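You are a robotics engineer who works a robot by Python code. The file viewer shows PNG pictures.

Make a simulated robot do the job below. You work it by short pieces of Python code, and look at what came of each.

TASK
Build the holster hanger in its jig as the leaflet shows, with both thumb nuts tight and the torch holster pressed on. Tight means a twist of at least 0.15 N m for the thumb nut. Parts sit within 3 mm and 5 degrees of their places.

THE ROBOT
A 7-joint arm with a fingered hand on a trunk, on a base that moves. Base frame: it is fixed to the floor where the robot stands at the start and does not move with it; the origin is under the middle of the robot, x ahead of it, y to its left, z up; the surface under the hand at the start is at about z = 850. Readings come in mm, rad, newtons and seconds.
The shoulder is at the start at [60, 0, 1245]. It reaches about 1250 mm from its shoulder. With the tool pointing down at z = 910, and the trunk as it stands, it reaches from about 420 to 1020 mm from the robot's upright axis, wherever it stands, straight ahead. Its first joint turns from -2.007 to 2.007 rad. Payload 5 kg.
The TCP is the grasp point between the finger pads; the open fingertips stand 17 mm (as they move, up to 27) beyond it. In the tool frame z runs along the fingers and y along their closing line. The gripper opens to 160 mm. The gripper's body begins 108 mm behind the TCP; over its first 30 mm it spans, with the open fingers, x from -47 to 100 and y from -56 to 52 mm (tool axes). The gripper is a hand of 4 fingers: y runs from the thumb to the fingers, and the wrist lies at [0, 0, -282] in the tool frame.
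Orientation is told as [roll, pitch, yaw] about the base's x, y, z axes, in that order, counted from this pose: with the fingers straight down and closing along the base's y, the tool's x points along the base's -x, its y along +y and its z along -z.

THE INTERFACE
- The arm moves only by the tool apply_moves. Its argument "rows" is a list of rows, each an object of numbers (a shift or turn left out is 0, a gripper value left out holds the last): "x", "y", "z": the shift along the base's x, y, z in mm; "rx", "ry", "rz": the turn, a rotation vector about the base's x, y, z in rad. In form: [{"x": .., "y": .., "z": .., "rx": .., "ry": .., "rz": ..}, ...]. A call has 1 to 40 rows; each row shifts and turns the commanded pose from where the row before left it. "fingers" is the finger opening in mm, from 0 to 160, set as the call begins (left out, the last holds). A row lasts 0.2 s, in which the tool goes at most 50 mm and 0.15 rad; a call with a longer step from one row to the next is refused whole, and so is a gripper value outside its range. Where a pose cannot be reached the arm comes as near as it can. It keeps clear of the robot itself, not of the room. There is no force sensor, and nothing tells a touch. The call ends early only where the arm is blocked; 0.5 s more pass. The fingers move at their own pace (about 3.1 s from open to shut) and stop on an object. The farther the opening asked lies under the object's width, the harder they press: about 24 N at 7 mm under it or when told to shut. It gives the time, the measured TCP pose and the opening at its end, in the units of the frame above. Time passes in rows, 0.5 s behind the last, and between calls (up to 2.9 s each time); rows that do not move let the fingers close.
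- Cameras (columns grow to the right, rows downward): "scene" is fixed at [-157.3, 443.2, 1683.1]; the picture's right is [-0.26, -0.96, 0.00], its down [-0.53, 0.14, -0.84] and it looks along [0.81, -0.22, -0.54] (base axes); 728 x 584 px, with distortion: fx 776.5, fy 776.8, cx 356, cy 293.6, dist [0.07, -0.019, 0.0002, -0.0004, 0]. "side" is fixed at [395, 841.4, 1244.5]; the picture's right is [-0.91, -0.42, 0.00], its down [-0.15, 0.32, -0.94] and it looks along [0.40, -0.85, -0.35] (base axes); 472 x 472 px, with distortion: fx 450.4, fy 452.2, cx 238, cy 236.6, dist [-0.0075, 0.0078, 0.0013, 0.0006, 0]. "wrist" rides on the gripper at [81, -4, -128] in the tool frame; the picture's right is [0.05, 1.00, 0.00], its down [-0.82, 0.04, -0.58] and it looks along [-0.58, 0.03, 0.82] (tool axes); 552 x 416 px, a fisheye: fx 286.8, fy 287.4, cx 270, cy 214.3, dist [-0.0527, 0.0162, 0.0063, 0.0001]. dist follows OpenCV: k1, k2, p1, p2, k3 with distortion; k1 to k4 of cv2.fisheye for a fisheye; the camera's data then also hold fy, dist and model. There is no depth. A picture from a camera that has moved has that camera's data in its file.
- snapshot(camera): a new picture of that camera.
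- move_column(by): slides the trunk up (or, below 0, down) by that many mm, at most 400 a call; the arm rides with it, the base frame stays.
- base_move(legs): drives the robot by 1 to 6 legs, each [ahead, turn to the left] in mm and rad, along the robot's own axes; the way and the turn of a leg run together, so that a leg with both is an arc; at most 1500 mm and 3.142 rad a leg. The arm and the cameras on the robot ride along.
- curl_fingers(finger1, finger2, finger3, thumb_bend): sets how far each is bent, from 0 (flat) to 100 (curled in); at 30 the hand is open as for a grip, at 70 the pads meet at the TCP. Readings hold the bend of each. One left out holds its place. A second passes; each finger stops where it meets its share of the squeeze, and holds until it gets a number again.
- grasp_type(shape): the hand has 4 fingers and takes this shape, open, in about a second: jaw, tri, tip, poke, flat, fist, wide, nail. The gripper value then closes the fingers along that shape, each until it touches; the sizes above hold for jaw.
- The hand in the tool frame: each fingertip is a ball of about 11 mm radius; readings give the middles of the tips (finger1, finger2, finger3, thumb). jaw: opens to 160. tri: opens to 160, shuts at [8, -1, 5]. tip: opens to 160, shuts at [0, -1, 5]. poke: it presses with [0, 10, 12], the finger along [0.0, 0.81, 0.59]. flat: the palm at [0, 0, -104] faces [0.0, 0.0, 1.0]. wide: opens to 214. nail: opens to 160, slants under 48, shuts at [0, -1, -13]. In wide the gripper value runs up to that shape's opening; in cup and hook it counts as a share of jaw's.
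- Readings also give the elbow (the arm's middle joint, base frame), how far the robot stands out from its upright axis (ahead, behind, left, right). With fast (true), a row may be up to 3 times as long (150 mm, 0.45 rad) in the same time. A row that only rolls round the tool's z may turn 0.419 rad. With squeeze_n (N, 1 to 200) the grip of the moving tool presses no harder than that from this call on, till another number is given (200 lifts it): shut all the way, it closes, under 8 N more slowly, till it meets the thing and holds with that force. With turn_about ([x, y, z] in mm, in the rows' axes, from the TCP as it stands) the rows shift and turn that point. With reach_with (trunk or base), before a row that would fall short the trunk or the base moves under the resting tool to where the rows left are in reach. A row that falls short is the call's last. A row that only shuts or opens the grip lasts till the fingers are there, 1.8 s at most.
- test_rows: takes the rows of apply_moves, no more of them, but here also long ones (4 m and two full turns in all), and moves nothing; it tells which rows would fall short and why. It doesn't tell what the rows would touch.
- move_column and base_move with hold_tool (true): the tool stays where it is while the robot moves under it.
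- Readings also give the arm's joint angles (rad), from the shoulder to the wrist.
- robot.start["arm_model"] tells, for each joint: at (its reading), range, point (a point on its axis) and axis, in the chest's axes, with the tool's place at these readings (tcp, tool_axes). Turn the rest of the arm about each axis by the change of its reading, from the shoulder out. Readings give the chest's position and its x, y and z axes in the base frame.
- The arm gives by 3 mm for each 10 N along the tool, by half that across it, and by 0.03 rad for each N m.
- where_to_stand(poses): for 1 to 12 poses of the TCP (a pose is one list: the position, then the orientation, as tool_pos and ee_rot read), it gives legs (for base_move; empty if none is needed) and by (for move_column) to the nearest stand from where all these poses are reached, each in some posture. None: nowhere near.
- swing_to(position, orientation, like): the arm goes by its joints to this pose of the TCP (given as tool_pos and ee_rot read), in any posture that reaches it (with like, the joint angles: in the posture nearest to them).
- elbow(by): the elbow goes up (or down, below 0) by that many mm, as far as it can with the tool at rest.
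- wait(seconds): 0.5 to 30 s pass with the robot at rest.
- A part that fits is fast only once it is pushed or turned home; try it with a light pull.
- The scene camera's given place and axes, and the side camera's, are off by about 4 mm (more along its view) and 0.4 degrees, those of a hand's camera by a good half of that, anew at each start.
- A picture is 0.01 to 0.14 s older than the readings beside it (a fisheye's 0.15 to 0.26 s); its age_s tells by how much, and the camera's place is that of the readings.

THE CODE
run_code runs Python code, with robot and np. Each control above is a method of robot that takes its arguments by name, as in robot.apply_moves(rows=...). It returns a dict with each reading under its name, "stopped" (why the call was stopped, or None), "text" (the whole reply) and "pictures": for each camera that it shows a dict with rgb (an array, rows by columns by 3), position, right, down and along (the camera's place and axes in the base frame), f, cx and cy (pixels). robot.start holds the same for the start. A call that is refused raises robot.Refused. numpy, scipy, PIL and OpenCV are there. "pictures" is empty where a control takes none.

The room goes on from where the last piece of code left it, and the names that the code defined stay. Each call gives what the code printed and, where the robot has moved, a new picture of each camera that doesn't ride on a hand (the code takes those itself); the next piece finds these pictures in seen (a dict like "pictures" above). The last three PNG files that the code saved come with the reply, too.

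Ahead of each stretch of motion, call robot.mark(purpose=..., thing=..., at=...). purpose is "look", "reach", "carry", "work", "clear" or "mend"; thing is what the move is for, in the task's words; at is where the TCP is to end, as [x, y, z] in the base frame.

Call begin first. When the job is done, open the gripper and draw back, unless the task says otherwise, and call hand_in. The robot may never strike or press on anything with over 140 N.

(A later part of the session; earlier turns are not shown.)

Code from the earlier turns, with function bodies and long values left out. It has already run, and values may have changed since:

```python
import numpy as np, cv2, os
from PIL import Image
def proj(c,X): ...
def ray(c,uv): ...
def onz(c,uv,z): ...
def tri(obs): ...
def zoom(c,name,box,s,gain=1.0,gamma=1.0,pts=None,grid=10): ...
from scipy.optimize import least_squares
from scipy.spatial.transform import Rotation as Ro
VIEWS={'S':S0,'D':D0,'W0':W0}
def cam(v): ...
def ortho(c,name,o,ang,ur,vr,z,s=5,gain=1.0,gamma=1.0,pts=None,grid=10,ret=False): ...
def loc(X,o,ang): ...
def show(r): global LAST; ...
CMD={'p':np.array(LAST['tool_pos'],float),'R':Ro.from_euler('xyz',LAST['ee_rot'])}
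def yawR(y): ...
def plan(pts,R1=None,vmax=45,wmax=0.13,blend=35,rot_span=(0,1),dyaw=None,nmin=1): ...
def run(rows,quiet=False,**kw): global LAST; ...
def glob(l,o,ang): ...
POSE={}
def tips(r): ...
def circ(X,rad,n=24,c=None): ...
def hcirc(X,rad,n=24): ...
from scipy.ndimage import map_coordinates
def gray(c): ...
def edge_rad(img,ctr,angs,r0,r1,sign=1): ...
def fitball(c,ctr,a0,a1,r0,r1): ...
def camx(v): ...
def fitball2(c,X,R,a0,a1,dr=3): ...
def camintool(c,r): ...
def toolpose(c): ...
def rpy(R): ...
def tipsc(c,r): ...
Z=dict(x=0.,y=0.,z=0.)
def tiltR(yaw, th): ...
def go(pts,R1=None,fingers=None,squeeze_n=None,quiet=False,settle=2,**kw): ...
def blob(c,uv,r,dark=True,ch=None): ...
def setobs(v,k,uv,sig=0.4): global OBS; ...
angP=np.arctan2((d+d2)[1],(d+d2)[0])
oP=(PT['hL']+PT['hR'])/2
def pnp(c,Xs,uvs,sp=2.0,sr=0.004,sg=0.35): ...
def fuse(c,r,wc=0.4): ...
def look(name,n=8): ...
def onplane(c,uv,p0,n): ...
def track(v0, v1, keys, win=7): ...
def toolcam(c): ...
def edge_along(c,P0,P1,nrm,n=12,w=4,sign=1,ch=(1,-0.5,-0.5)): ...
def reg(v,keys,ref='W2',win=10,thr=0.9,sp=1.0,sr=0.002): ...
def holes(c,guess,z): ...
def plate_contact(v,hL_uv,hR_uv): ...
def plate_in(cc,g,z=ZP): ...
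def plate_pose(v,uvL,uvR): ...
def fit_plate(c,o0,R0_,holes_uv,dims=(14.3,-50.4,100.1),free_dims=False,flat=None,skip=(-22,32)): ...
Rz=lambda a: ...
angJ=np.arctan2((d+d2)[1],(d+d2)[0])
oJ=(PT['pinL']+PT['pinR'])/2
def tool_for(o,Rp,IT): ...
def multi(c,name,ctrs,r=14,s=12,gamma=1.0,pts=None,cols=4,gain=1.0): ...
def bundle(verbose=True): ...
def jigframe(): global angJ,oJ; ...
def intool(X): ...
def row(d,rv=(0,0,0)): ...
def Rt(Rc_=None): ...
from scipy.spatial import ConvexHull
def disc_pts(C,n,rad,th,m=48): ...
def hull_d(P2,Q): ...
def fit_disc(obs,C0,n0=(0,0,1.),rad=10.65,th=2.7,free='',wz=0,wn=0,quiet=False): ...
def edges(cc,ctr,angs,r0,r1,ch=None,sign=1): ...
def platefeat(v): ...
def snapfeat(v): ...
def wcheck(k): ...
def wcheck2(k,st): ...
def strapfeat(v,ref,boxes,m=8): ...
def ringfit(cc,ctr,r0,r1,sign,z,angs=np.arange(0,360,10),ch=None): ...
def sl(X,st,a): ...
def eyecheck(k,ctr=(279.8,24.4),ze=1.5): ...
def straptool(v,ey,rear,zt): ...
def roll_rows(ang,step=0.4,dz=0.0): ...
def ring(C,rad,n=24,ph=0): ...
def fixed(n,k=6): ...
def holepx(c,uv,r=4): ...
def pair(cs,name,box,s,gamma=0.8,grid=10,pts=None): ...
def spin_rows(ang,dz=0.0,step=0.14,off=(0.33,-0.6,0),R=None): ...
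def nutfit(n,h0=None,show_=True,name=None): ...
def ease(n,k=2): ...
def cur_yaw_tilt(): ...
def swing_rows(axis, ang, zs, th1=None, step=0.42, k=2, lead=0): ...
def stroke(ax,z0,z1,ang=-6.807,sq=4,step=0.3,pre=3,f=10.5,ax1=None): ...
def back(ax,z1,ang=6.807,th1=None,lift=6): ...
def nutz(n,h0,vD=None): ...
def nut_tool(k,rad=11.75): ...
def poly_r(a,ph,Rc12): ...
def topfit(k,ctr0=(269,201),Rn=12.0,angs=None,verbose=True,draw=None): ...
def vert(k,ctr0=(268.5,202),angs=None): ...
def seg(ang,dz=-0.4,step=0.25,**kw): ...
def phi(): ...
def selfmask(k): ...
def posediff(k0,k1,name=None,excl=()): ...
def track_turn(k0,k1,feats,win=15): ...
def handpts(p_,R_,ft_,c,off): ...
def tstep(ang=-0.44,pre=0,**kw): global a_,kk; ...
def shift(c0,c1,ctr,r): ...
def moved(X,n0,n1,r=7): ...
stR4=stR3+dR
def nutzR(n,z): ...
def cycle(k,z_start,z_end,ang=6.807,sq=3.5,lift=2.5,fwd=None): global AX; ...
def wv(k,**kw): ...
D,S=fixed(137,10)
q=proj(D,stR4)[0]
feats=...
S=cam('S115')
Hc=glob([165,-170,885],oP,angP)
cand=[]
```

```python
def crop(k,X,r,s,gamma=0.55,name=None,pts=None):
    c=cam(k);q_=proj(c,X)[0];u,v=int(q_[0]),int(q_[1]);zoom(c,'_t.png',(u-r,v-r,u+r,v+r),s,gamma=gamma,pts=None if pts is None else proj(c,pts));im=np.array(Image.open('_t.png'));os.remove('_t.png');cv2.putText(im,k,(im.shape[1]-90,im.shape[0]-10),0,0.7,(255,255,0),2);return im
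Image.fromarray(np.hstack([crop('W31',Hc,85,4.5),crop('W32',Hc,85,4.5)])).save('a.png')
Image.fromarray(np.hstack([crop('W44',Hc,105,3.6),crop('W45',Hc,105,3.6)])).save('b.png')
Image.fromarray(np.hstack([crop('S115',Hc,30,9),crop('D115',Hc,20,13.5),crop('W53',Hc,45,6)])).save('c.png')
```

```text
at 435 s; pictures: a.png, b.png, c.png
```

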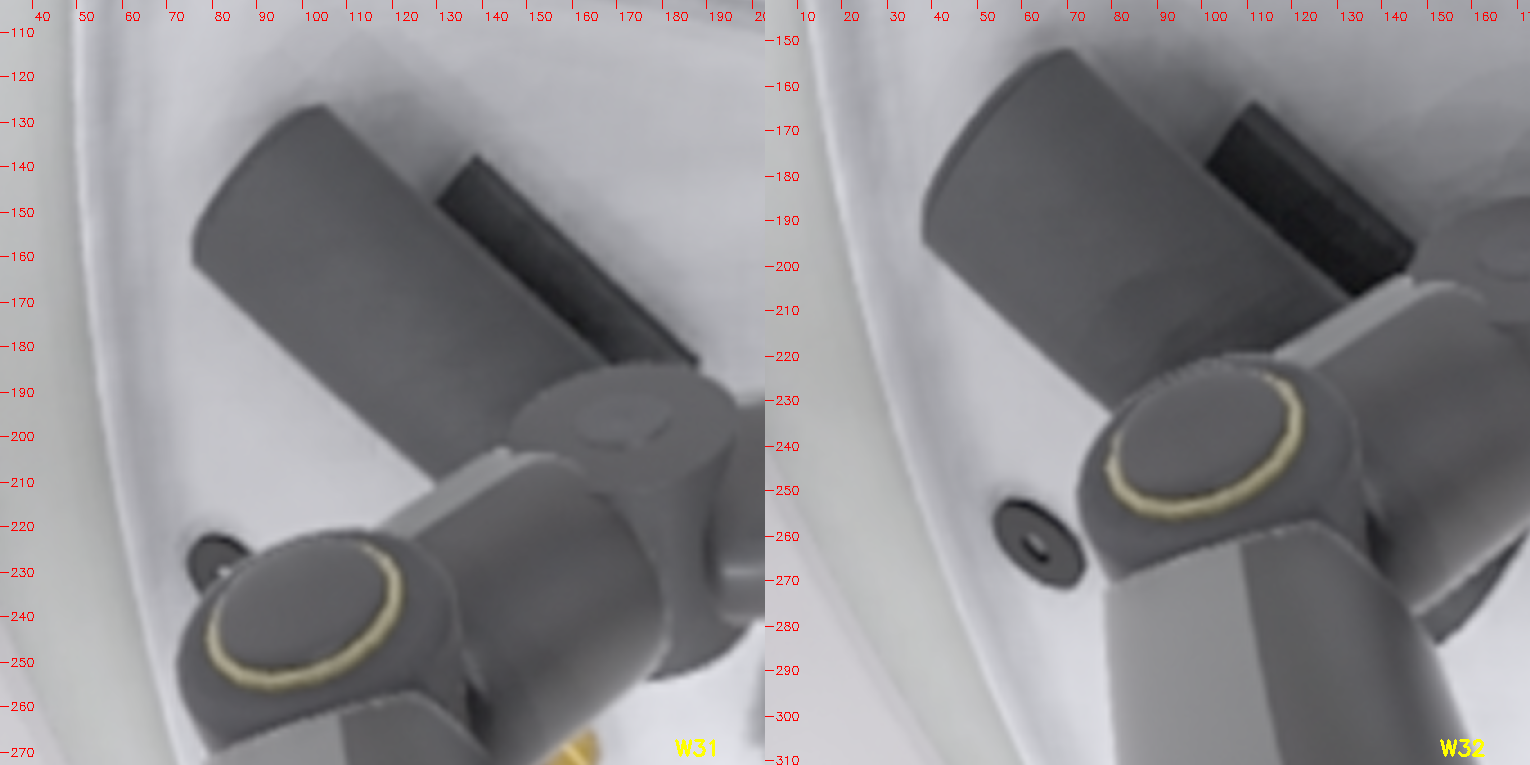

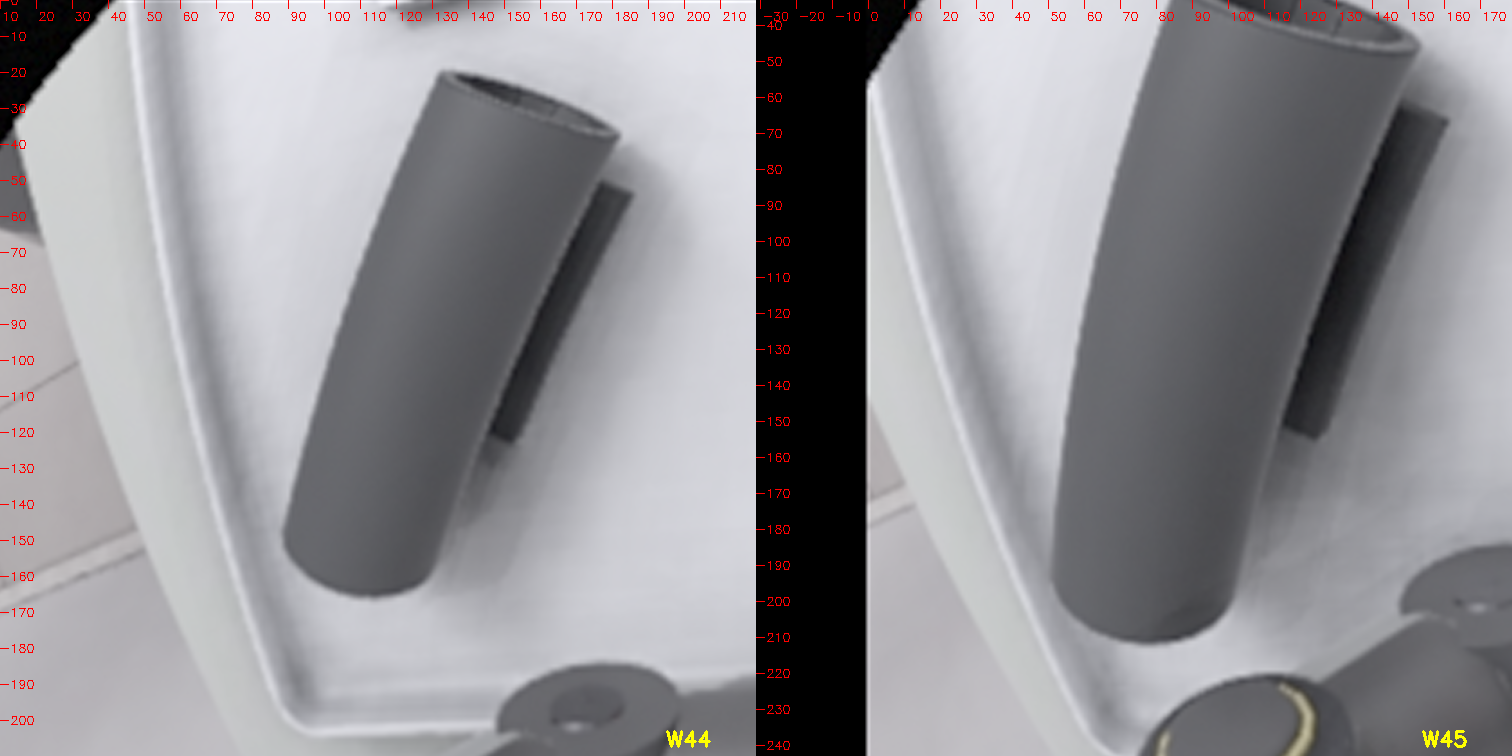

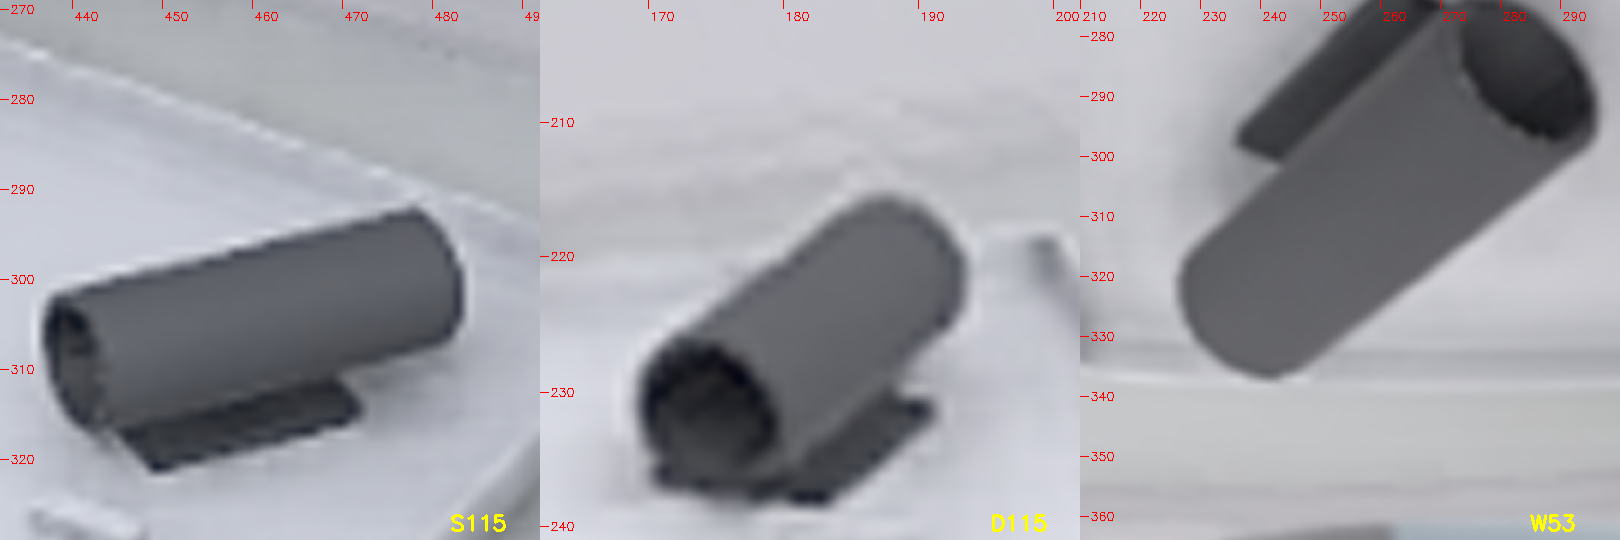

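```python
from skimage import measure
```

```text
Traceback (most recent call last):
  File "code212", line 2, in <module>
    from skimage import measure
ModuleNotFoundError: No module named 'skimage'
at 435 s; pictures: none, as the robot has not moved
```

```python
for n_ in (29,43,53,75):
    print(n_,shift(cam('S%d'%n_),cam('S115'),(460,306),14))
```

```text
29 [-0.553 -0.856]
43 [-0.023 -0.05 ]
53 [-0.741 -0.01 ]
75 [0.096 0.011]
at 435 s; pictures: none, as the robot has not moved
```

```python
def hol_pts(x):
    C=x[0:3];Rm=Ro.from_euler('xyz',[x[5],x[4],x[3]]).as_matrix() # local x along the tube, toward the overhanging end
    L,r_,s0,s1,hw,zt,zb=x[6:13]
    t=np.linspace(0,2*np.pi,48,endpoint=False)
    ring_=np.c_[0*t,r_*np.cos(t),r_*np.sin(t)]
    cyl=np.r_[ring_+[-L/2,0,0],ring_+[L/2,0,0]]
    box=np.array([[s,w,z] for s in (s0,s1) for w in (-hw,hw) for z in (zt,zb)])
    return C+cyl@Rm.T,C+box@Rm.T
def pin(c,X0):
    w=X0-c['position'];d=np.linalg.norm(w);w/=d;a=np.cross(w,[0,0,1.]);a/=np.linalg.norm(a);b=np.cross(w,a)
    return np.array([a,b,w]),d
def toplane(B,d,V): q=V@B.T;return q[:,:2]/q[:,2:]*d
def outline(k,x,n=140,rng=5.0,thr=18):
    c=cam(k);B,d=pin(c,x[:3]);cyl,box=hol_pts(x);Pc,Pb=toplane(B,d,cyl-c['position']),toplane(B,d,box-c['position'])
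    g=gray(c);out=[]
    for P,O in ((Pc,Pb),(Pb,Pc)):
        H_=P[ConvexHull(P).vertices];H_=np.r_[H_,H_[:1]];s=np.r_[0,np.cumsum(np.linalg.norm(np.diff(H_,axis=0),axis=1))]
        for t in np.linspace(0,s[-1],int(s[-1]/2.0),endpoint=False):
            i=min(np.searchsorted(s,t,'right')-1,len(H_)-2);e=(H_[i+1]-H_[i]);e/=np.linalg.norm(e);p=H_[i]+e*(t-s[i]);nn=np.array([e[1],-e[0]])
            if hull_d(O,[p])[0]<2.0: continue
            tt=np.arange(-rng,rng,0.05);Q=p+np.outer(tt,nn);X=c['position']+np.c_[Q,np.full(len(Q),d)]@B
            uv=proj(c,X)
            if uv.min()<2 or (uv[:,0]>c['rgb'].shape[1]-3).any() or (uv[:,1]>c['rgb'].shape[0]-3).any(): continue
            pr=map_coordinates(g,[uv[:,1],uv[:,0]],order=3);j=np.argmax(np.gradient(pr))
            if pr[-1]-pr[0]>thr and 5<j<len(tt)-5 and pr[-1]>75: out.append(uv[j])
    return np.array(out)
xh=np.r_[glob([165,-170,877],oP,angP),angP-np.radians(32),0,0,95,17,-42,15,17,-17,-20]
def drawh(k,x,r,s,Q=None):
    cyl,box=hol_pts(x);c=cam(k);im=crop(k,x[:3],r,s,gamma=0.6);q_=proj(c,x[:3])[0];u0,v0=int(q_[0])-r,int(q_[1])-r
    T=lambda p:(int(round((p[0]-u0)*s*16)),int(round((p[1]-v0)*s*16)))
    def line(A,B_,col):
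        P=proj(c,np.linspace(A,B_,10))
        for a,b in zip(P[:-1],P[1:]): cv2.line(im,T(a),T(b),col,1,cv2.LINE_AA,4)
    for o in (0,48):
        for i in range(48): line(cyl[o+i],cyl[o+(i+1)%48],(0,255,0))
    for i in range(8):
        for b in (1,2,4):
            if not i&b: line(box[i],box[i|b],(255,255,0))
    if Q is not None:
        for p in Q: cv2.circle(im,T(p),20,(255,0,0),-1,cv2.LINE_AA,4)
    return im
Image.fromarray(np.hstack([drawh('W44',xh,105,3.6),drawh('W45',xh,105,3.6)])).save('b.png')
Image.fromarray(np.hstack([drawh('S115',xh,30,9),drawh('D115',xh,20,13.5),drawh('W53',xh,45,6)])).save('c.png')
```

```text
at 435 s; pictures: b.png, c.png
```

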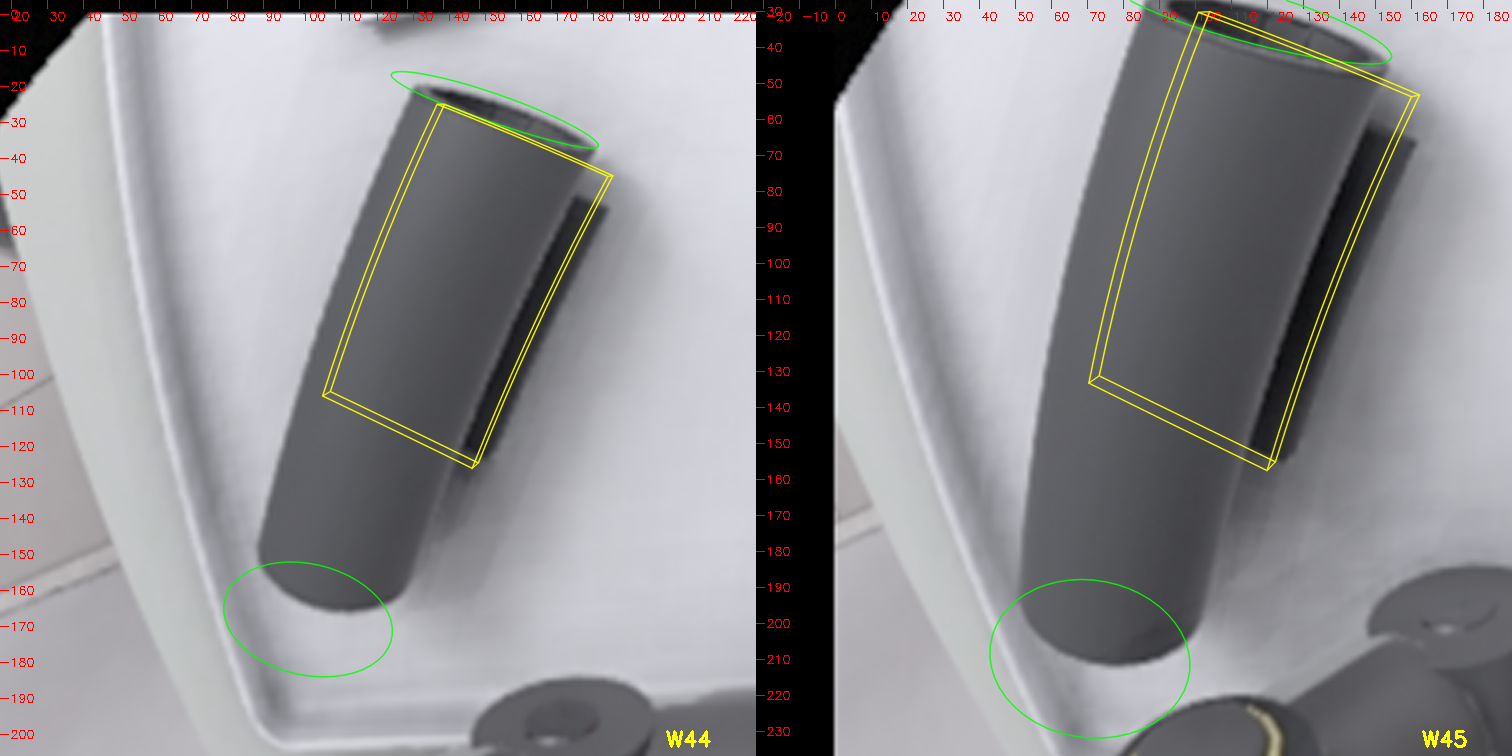

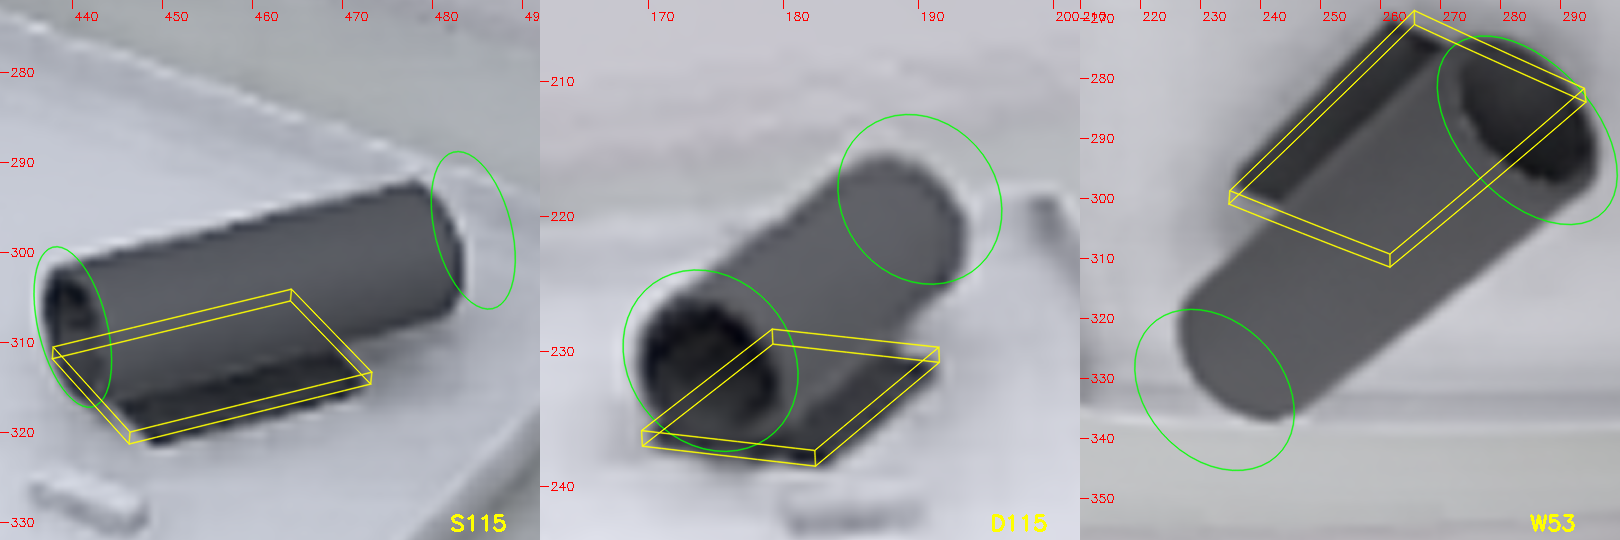

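```python
xh=np.r_[glob([161,-166,876],oP,angP),angP-np.radians(32),0,0,82,14.5,-32,18,17,-17,-20]
keys=['W44','W45','W53','S115','D115','W31','W32']
EXC={'W31':lambda u,v:v>182-(u-140)*0.0 if u>140 else v>205,'W32':lambda u,v:(u>140 and v>188) or (u>105 and v>203) or v>225}
def fit_hol(x0,keys,rng,fix=(),free_off={},prior=1.0):
    obs={}
    for k in keys:
        xk=x0.copy();xk[:3]+=HOFF.get(k,np.zeros(3));Q=outline(k,xk,rng=rng)
        if k in EXC: Q=np.array([q for q in Q if not EXC[k](*q)])
        c=cam(k);B,d=pin(c,x0[:3]);obs[k]=(c,B,d,toplane(B,d,ray(c,Q)),Q,d/c['f'])
    idx=[i for i in range(13) if i not in fix]
    def res(y):
        x=x0.copy();x[idx]=y[:len(idx)];cyl,box=hol_pts(x);out=[]
        for j,k in enumerate(keys):
            c,B,d,P,Q,mmpx=obs[k];o=y[len(idx)+3*j:len(idx)+3*j+3];grow=y[-2] if k[0]=='W' else y[-1]
            dd=np.minimum(hull_d(toplane(B,d,cyl+o-c['position']),P),hull_d(toplane(B,d,box+o-c['position']),P))
            out+=[(dd/mmpx-grow)/0.35,o/np.array(free_off.get(k,[prior]*3))*3]
        return np.concatenate(out+[y[-2:]/0.1])
    y0=np.r_[x0[idx],np.concatenate([HOFF.get(k,np.zeros(3)) for k in keys]),0,0]
    sc=np.r_[np.array([1,1,1,.02,.02,.02,1,1,1,1,1,1,1])[idx],np.ones(3*len(keys)+2)]
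    s_=least_squares(res,y0,loss='soft_l1',x_scale=sc);x=x0.copy();x[idx]=s_.x[:len(idx)]
    for j,k in enumerate(keys): HOFF[k]=s_.x[len(idx)+3*j:len(idx)+3*j+3]
    print(x.round(2),'tray',loc(x[:3],oP,angP).round(1),np.degrees(x[3]-angP).round(1),'med',np.median(np.abs(s_.fun)).round(2),'grow',s_.x[-2:].round(2));return x,obs
HOFF={}
for rng in (6,4,2.5,2): xh,ob=fit_hol(xh,keys,rng,free_off={'W31':[3,3,1],'W32':[3,3,1]})
print({k:v.round(1) for k,v in HOFF.items()})
def xo(k): x=xh.copy();x[:3]+=HOFF.get(k,0);return x
Image.fromarray(np.hstack([drawh(k,xo(k),105,3.6,ob[k][4]) for k in ('W44','W45')])).save('b.png')
Image.fromarray(np.hstack([drawh(k,xo(k),r_,s,ob[k][4]) for k,r_,s in (('S115',30,9),('D115',20,13.5),('W53',45,6))])).save('c.png')
Image.fromarray(np.hstack([drawh(k,xo(k),85,4.5,ob[k][4]) for k in ('W31','W32')])).save('a.png')
```

```text
[967.78 -65.25 873.71  -1.44  -0.     0.    82.82  15.37 -31.57  17.65  17.96 -15.13 -19.7 ] tray [ 161.7 -167.   873.7] -32.0 med 0.29 grow [-0.23 -0.05]
[967.77 -65.24 873.86  -1.44   0.    -0.    82.86  15.32 -31.52  17.32  17.94 -14.89 -19.8 ] tray [ 161.7 -167.   873.9] -32.0 med 0.29 grow [-0.2  -0.05]
[967.83 -65.26 873.71  -1.44  -0.    -0.    82.8   15.32 -31.45  18.    17.87 -15.62 -19.84] tray [ 161.7 -167.   873.7] -32.0 med 0.27 grow [-0.19 -0.06]
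[967.83 -65.26 873.73  -1.44   0.     0.    82.82  15.32 -31.43  17.92  17.85 -15.49 -19.89] tray [ 161.7 -167.   873.7] -32.0 med 0.27 grow [-0.18 -0.06]
{'W44': array([-0.1,  0.5, -0.1]), 'W45': array([0.2, 0. , 0.3]), 'W53': array([-0.1, -0.3, -0.9]), 'S115': array([0.1, 0. , 0.3]), 'D115': array([ 0. , -0. ,  0.1]), 'W31': array([-3.2, -0.5, -0. ]), 'W32': array([-1.3, -0.1, -0.2])}
at 435 s; pictures: b.png, c.png, a.png
```

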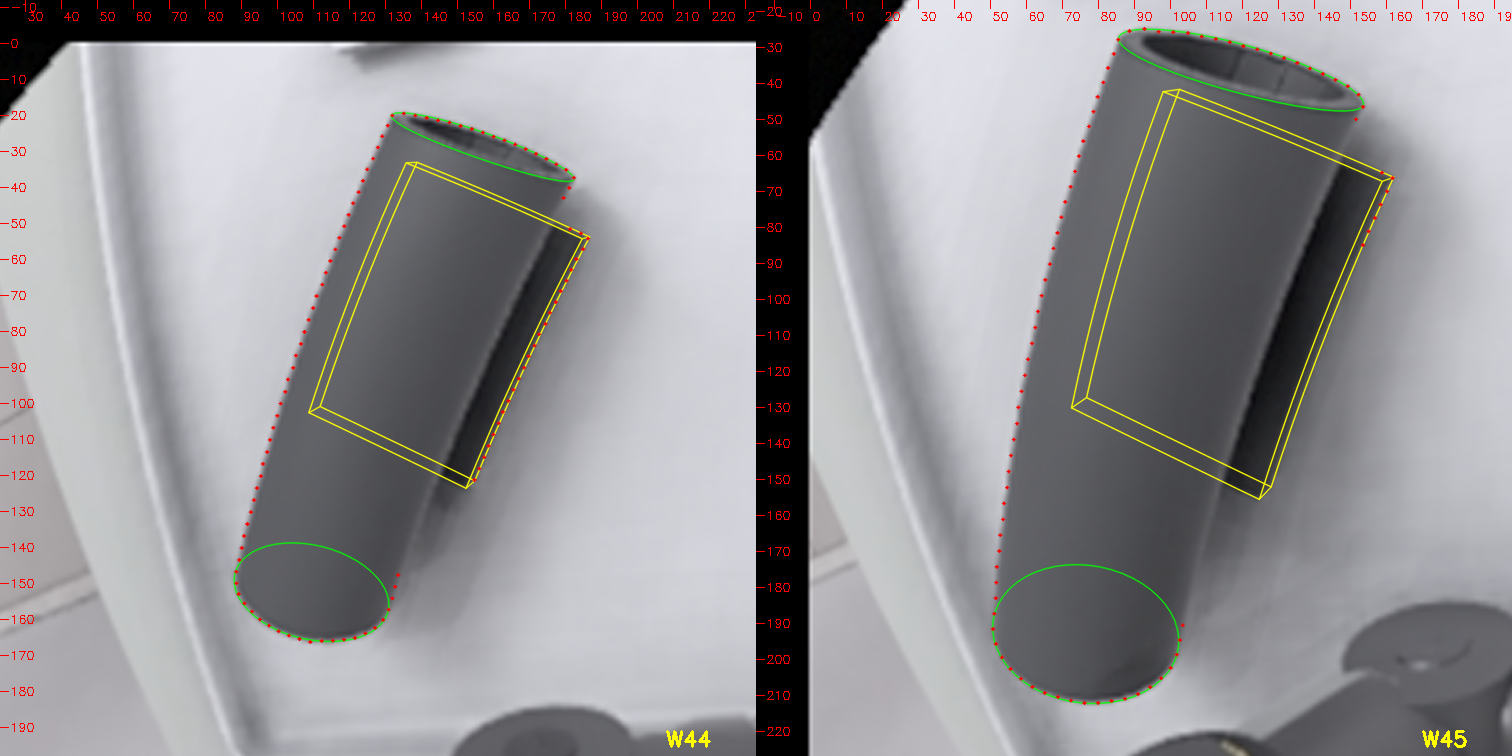

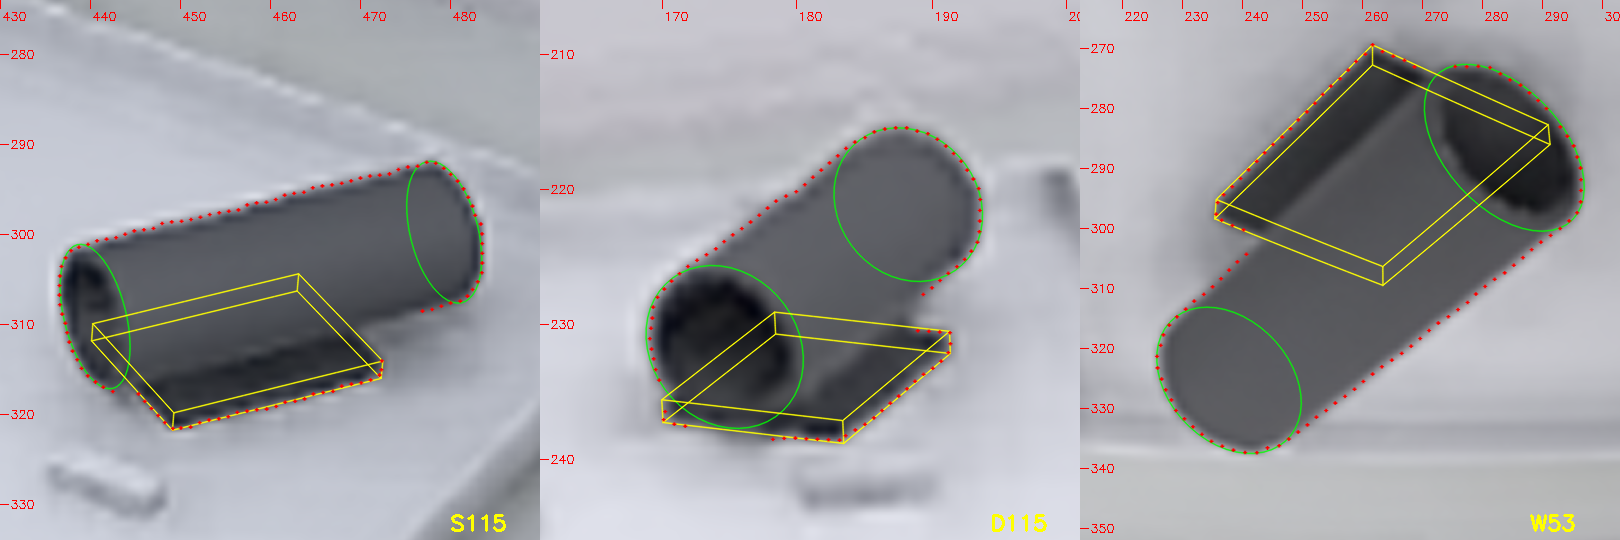

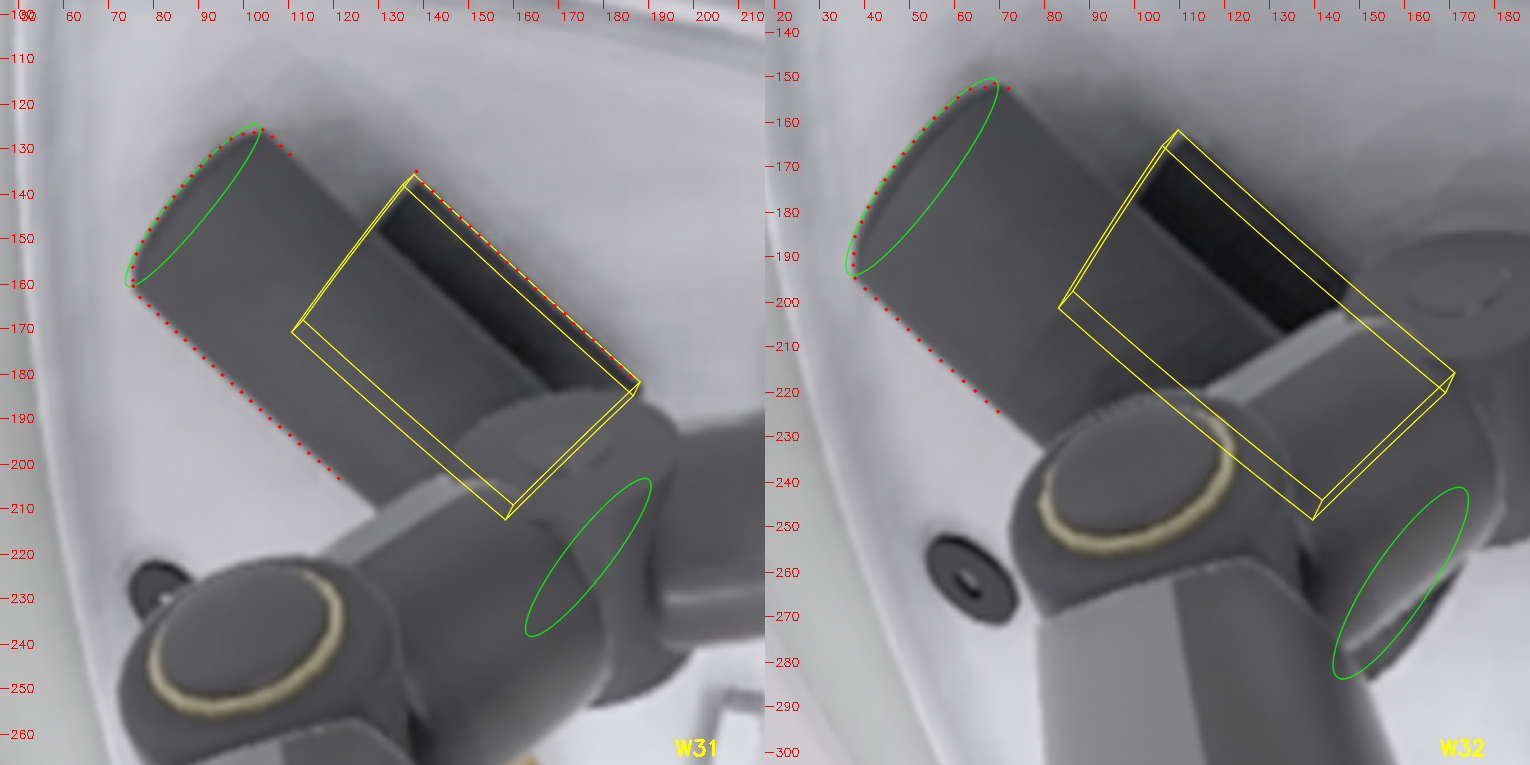

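```python
S=cam('S115')
# jig corners in the real scene
for uv in [(277,399),(381,436)]:
    print(loc(onz(S,uv,865.7)[0],oJ,angJ))
c=cam('W137')
for uv in [(27.5,51.5),(347,11.5)]: print('W137',loc(onz(c,uv,865.7)[0],oJ,angJ))
c=cam('W108');print('W108',loc(onz(c,(342.5,269.5),865.7)[0],oJ,angJ))
zoom(S,'a.png',(208,278,274,350),14,gamma=0.6,grid=5)
# leaflet plane
Lc=tri([(S,(243,313.5)),(cam('D115'),(45,306))]);print(Lc)
for k in VIEWS:
    if k[0]=='W' and k[1:].isdigit():
        c=cam(k);q_=proj(c,Lc[0])[0];d=np.linalg.norm(Lc[0]-c['position'])
        if 20<q_[0]<530 and 10<q_[1]<345 and d<420 and (Lc[0]-c['position'])@c['along']>0: print(k,q_.round(0),round(d),end='; ')
```

```text
[186.501 118.443 865.7  ]
[188.184 -67.034 865.7  ]
W137 [185.968 118.885 865.7  ]
W137 [187.017 -66.478 865.7  ]
W108 [-189.661  -66.747  865.7  ]
(array([1026.717,  333.354,  860.418]), [array([ 2.04, 11.79]), array([ -6.85, -10.31])])
W1 [456.  46.] 269; W2 [488.  52.] 230; W3 [508.  55.] 215; W4 [478.  51.] 238; W5 [499.  52.] 201; W6 [498.  52.] 204; W7 [475.  47.] 221; W8 [462.  46.] 235; W9 [443.  35.] 213; W10 [454.  39.] 205; W11 [455.  39.] 205; W12 [455.  40.] 205; W13 [453.  39.] 206; W14 [429.  36.] 228; W15 [464.  31.] 232; W16 [493.  30.] 200; W17 [501.  30.] 195; W18 [499.  31.] 196; W19 [514.  39.] 197; W20 [516.  41.] 196; W21 [492.  36.] 212; W22 [486.  35.] 216; W23 [508.  43.] 202; W24 [517.  43.] 198; W25 [503.  39.] 205; W26 [502.  40.] 205; W113 [496. 270.] 376; W114 [503. 281.] 367; W115 [493. 266.] 377;
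at 435 s; pictures: a.png
```

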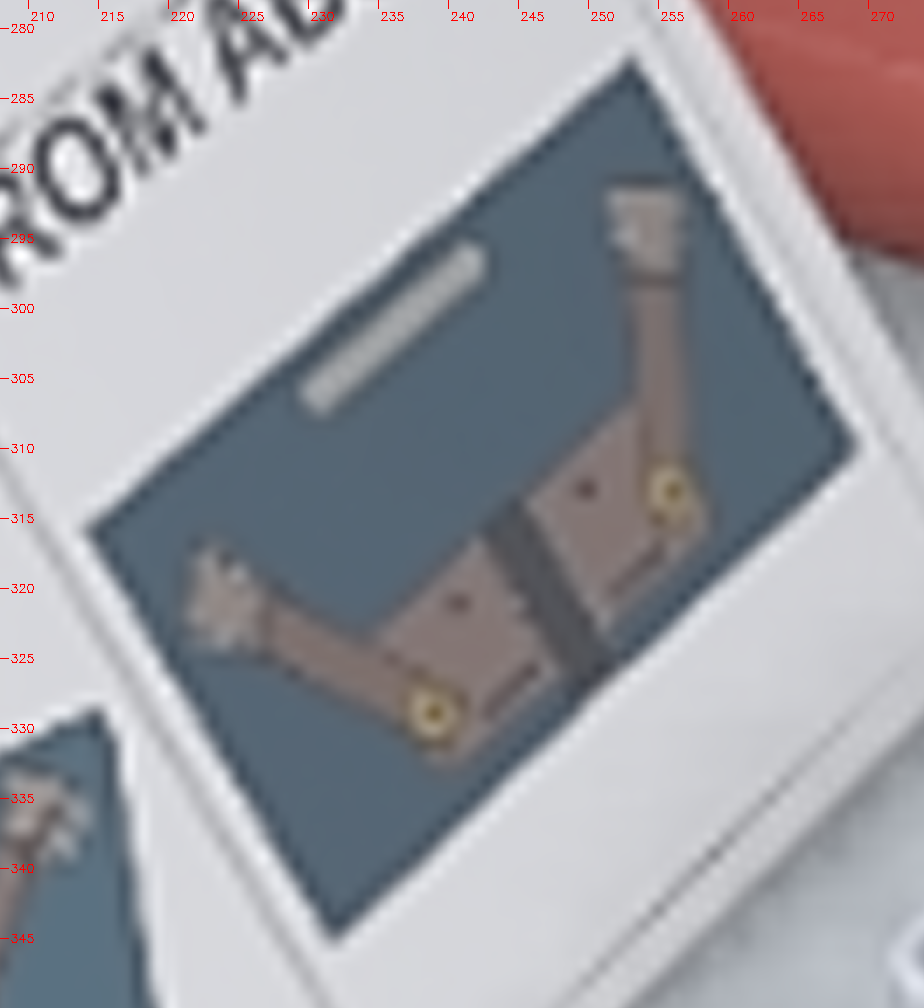

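```python
imgs=[cam(k)['rgb'] for k in ('S115','S113','S75','S85') if k in VIEWS]
Sm=dict(S);Sm['rgb']=np.mean([cam(k)['rgb'] for k in ('S115','S113')],0)
g=gray(Sm)
def edge_line(a,b):
    a,b=np.array(a,float),np.array(b,float);e=(b-a)/np.linalg.norm(b-a);n=np.array([e[1],-e[0]]);P=[]
    for t in np.linspace(0.1,0.9,40):
        p=a+(b-a)*t;tt=np.arange(-1.6,1.6,0.02);Q=p+np.outer(tt,n);pr=map_coordinates(g,[Q[:,1],Q[:,0]],order=3);P.append(Q[np.argmax(np.abs(np.gradient(pr)))])
    P=np.array(P);m=P.mean(0);d=np.linalg.svd(P-m)[2][0];return np.cross(np.r_[m,1],np.r_[m+d,1])
cs=[(214.2,315.8),(253.2,282.2),(269.3,310),(231.8,345.2)]
Ls=[edge_line(cs[i],cs[(i+1)%4]) for i in range(4)]
cs2=[np.cross(Ls[i-1],Ls[i]) for i in range(4)];cs2=np.array([c_[:2]/c_[2] for c_ in cs2]);print(cs2)
dst=np.array([(-188.3,118.6),(188.3,118.6),(188.3,-66.7),(-188.3,-66.7)])
Hm=cv2.getPerspectiveTransform(dst.astype(np.float32),cs2.astype(np.float32))
s=5;us=np.arange(-110,110,1/s);vs=np.arange(60,-85,-1/s);U,V=np.meshgrid(us,vs)
P=cv2.perspectiveTransform(np.stack([U,V],-1).astype(np.float32),Hm)
im=cv2.remap((255*(Sm['rgb']/255)**0.6).astype(np.float32),P[...,0],P[...,1],cv2.INTER_CUBIC);im=np.ascontiguousarray(np.clip((im-60)*2.2,0,255).astype(np.uint8))
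T=lambda u,v:(int((u+110)*s),int((60-v)*s))
for u,v in [(-85,-25),(85,-25),(-45,0),(45,0),(0,-4),(0,-32)]: cv2.drawMarker(im,T(u,v),(0,255,0),cv2.MARKER_CROSS,11,1)
cv2.rectangle(im,T(-15.3,16.7),T(15.3,-66.2),(0,255,0),1);cv2.rectangle(im,T(-17.9,6.7),T(17.9,-42.7),(255,255,0),1)
Image.fromarray(im).save('a.png')
ortho(cam('W126'),'b.png',oJ,angJ,(-110,110),(-85,60),876.4,s=5,gamma=0.8,grid=10)
```

```text
[[213.865 315.76 ]
 [253.4   281.754]
 [269.424 310.151]
 [231.656 345.716]]
at 435 s; pictures: a.png, b.png
```

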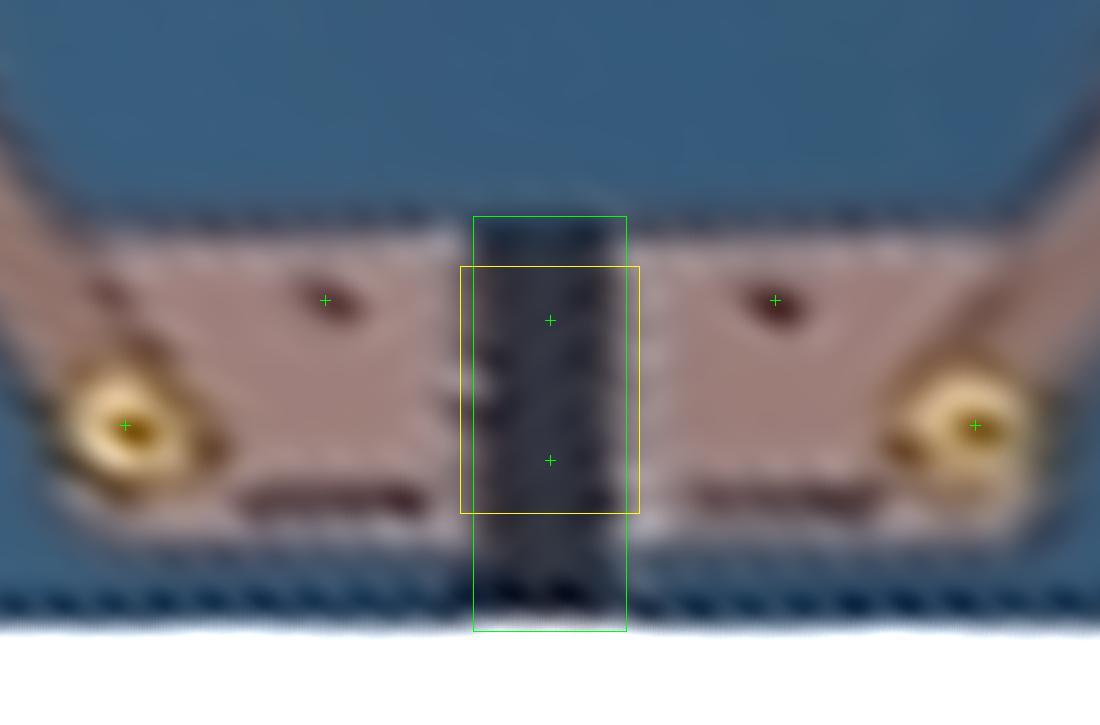

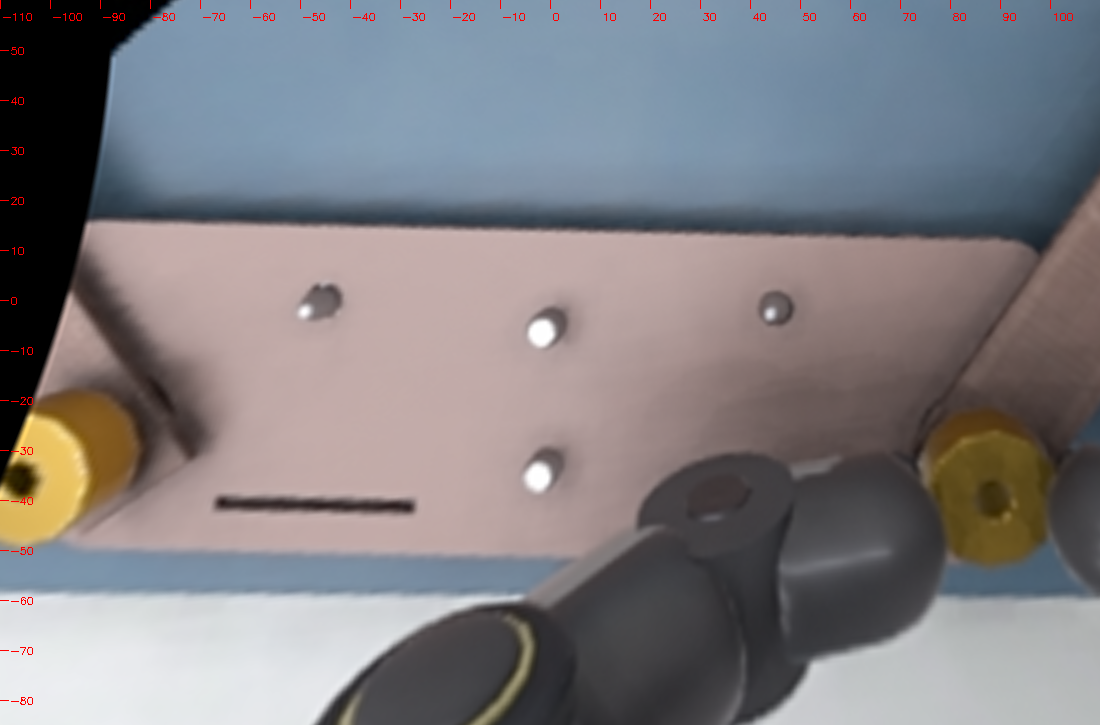

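```python
sH=np.array([np.cos(xh[3]),np.sin(xh[3]),0]);yH=xh[3]
gH=xh[:3]-4*sH+[0,0,5.0];print(gH,yH)
robot.mark(purpose='reach',thing='torch holster',at=gH.round(1).tolist())
p0=CMD['p'].copy();hov=np.r_[gH[:2],922.0];R1=yawR(yH)
print('turn',(R1*CMD['R'].inv()).as_rotvec())
rows=plan([p0+[0,0,28],p0+[30,-30,52],hov+[-40,40,14],hov],R1,rot_span=(0.05,0.97),blend=30,wmax=0.145)+[dict(Z)]*2
t=robot.test_rows(rows=rows+[row((0,0,-45))])['text'];print(len(rows),t);assert t.startswith('every')
r=run(rows)
r=robot.grasp_type(shape='jaw');show(r)
look('W138')
Image.fromarray(drawh('W138',xh,130,3.5)).save('a.png')
```

```text
[967.314 -61.295 878.732] -1.4422860153482195
turn [0.071 0.035 2.485]
23 every row is in reach
fingertips at the last pose, as now bent (base frame): [[1088.0, -18.0, 896.0], [995.0, -60.0, 893.0], [1096.0, -78.0, 896.0], [939.0, -66.0, 894.0]]
t 439.5 pos [968.7, -63.2, 925.0] rot [-0.004, -0.003, -1.449] w 32.3 stop None
  tips [[29.6, 123.8, -15.0], [-0.3, 26.9, -12.4], [-30.3, 123.4, -14.8], [-0.1, -28.6, -13.5]] bend [2.0, 67.0, 2.0, 52.0] 
  q [-0.332, 0.838, -0.213, 1.682, 0.258, 0.653, -0.12]
  cmd [967.3 -61.3 922. ] [ 0.     0.    -1.442] err [ 1.4 -1.9  3. ]
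t 440.4 pos [968.6, -63.1, 924.9] rot [-0.003, -0.003, -1.451] w 158.7 stop None
  tips [[30.0, 92.2, 6.3], [-0.1, 85.3, 8.5], [-29.8, 93.4, 5.4], [0.0, -89.9, 5.7]] bend [29.0, 33.0, 28.0, 32.0] 
  q [-0.332, 0.836, -0.213, 1.682, 0.26, 0.653, -0.12]
W138 tool [968.44 -63.35 925.51] [-0.003 -0.002 -1.45 ] minus cmd [ 1.12 -2.06  3.51] cam minus read [-0.41 -0.64  1.53] [-0.001  0.003  0.001]
at 440 s; pictures: scene, side, a.png
```

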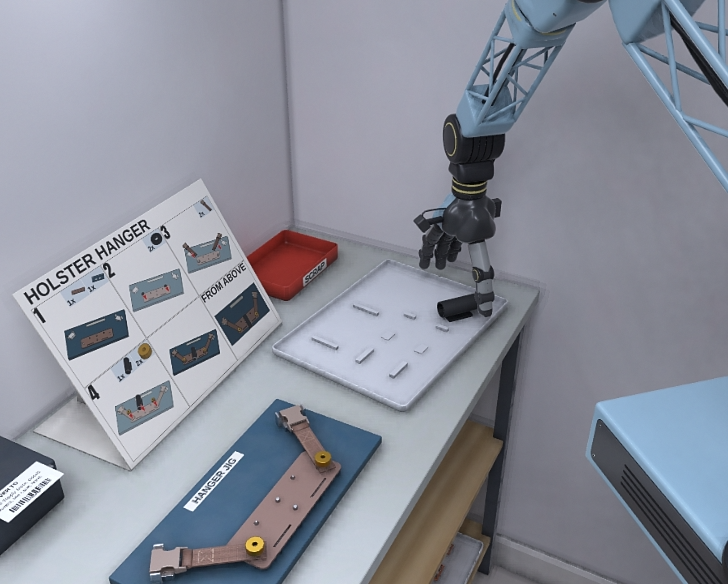

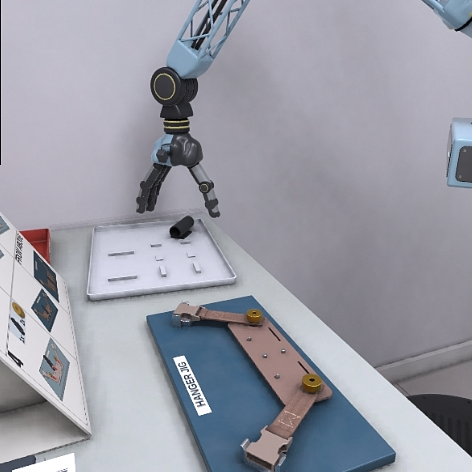

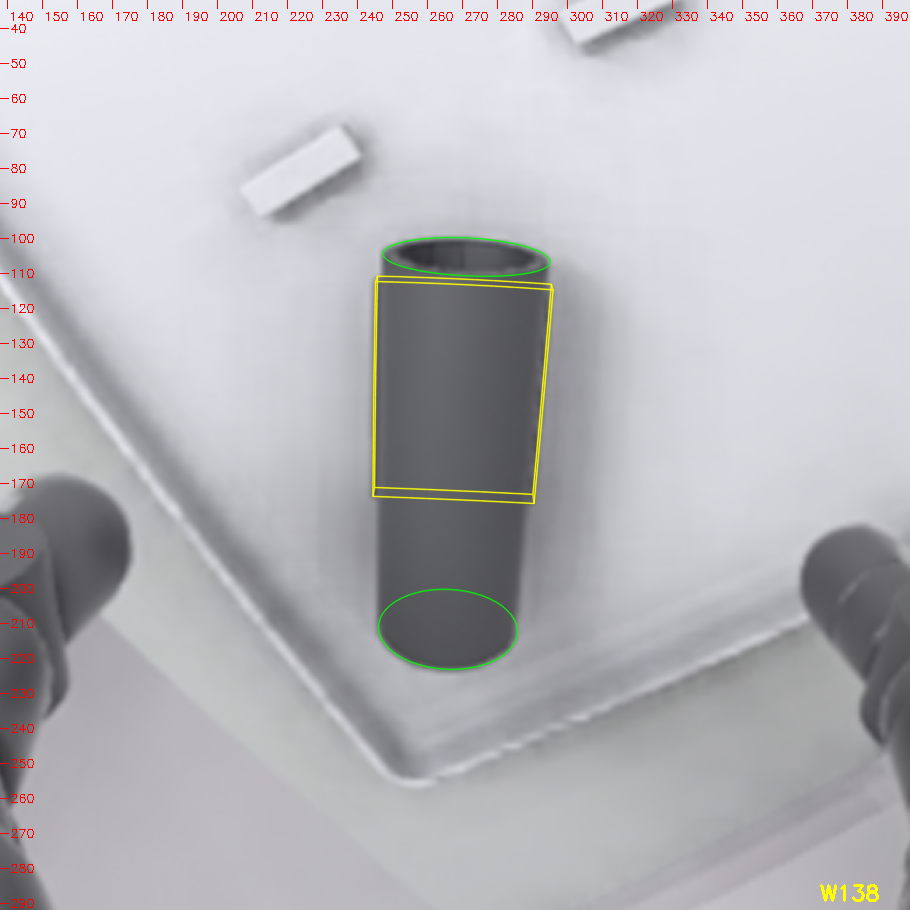

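```python
L_=sorted([(r['grip_width'],r['shape'],r['fingertips'][1],r['fingertips'][3],k) for k,r in POSE.items() if r['shape'] in('jaw','tip','tri')])
last=None
for w,s,f2,th,k in L_:
    if last is None or abs(w-last)>2: print(w,s,f2,th,k);last=w
print(robot.start['text'][:900])
```

```text
19.8 tip [1.1, 18.3, 5.1] [0.4, -20.8, 3.1] W52
29.7 tip [-0.2, 24.5, 5.8] [-0.1, -25.8, 3.7] W51
45.7 tip [0.2, 33.1, 7.0] [-0.6, -35.3, 4.4] W49
49.5 jaw [0.6, 34.9, 5.5] [-0.2, -37.4, 4.0] W4
57.7 jaw [-0.5, 38.1, 6.0] [0.4, -42.0, 3.6] W3
76.0 jaw [0.5, 47.7, 5.8] [-0.1, -51.2, 3.5] W1
158.7 jaw [-0.1, 85.3, 8.5] [0.0, -89.9, 5.7] W138
clock: 0.0
tool_pos: [726.8, 11.9, 1093.3]
ee_rot: [0.001, 0.001, -0.001]
grip_width: 160.0
shape: jaw
bend: [30.0, 30.0, 30.0, 30.0]
fingertips: [[29.7, 90.0, 6.9], [0.4, 89.6, 7.4], [-30.4, 89.6, 6.2], [0.1, -91.5, 4.6]]
joint angles: [0.183, 0.555, 0.265, 1.759, -0.185, 0.852, -1.403]
elbow: [359.0, -41.5, 1646.1]
trunk travel left (down, up): [-600.0, 390.0]
robot x, y, heading: [-1.5, 0.7, 0.005]
stands out: [787.0, 310.0, 350.0, 350.0]
chest position: [-0.4, 0.6, 1244.5]
chest axes: [[1.0, 0.0, -0.0001], [0.0, 1.0, -0.0001], [0.0001, 0.0001, 1.0]]
at 440 s; pictures: none, as the robot has not moved
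```

```python
p_,R_=toolpose(VIEWS['W138'])
HOFF['W138']=np.zeros(3)
x2,ob2=fit_hol(xh,['W138'],2.5,fix=(2,4,5,6,7,8,9,10,11,12),prior=0.05)
g2=x2[:3]-4*sH+[0,0,4.8]+0.7*R_[:,1];d=g2-p_;print(d,x2[3]-rpy(R_)[2])
dy=x2[3]-rpy(R_)[2]
w=np.array([1,2,3,3,3,3,3,3,2,1.]);w/=w.sum();wl=np.array([2,3,3,2,0,0,0,0,0,0.])/10
rows=[row((d[0]*b,d[1]*b,d[2]*a),(0,0,dy*b)) for a,b in zip(w,wl)]+[dict(Z)]*3
r=run(rows,fingers=50,squeeze_n=24)
look('W139');HOFF['W139']=np.zeros(3)
Image.fromarray(drawh('W139',xh,130,3.5)).save('a.png')
p_,R_=toolpose(VIEWS['W139']);print('tube centre in tool',R_.T@(xh[:3]-p_))
```

```text
[967.51 -65.53 873.73  -1.44   0.     0.    82.82  15.32 -31.43  17.92  17.85 -15.49 -19.89] tray [ 161.7 -167.4  873.7] -32.0 med 0.29 grow [0.01 0.  ]
[ -0.746   1.88  -46.983] 0.00775484164269602
t 443.5 pos [968.0, -60.9, 877.4] rot [-0.003, -0.003, -1.451] w 49.3 stop None
  tips [[29.5, 34.8, 5.8], [-0.3, 35.1, 5.9], [-30.2, 34.7, 5.8], [0.1, -36.3, 4.2]] bend [58.0, 58.0, 58.0, 58.0] 
  q [-0.321, 0.906, -0.192, 1.672, 0.271, 0.592, -0.124]
  cmd [966.6 -59.4 875. ] [ 0.     0.    -1.435] err [ 1.4 -1.5  2.4]
W139 tool [967.68 -60.78 877.62] [-0.002 -0.002 -1.449] minus cmd [ 1.11 -1.37  2.6 ] cam minus read [-0.8   0.3   0.55] [0.001 0.002 0.003]
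tube centre in tool [-4.459 -0.391  3.897]
at 443 s; pictures: scene, side, a.png
```

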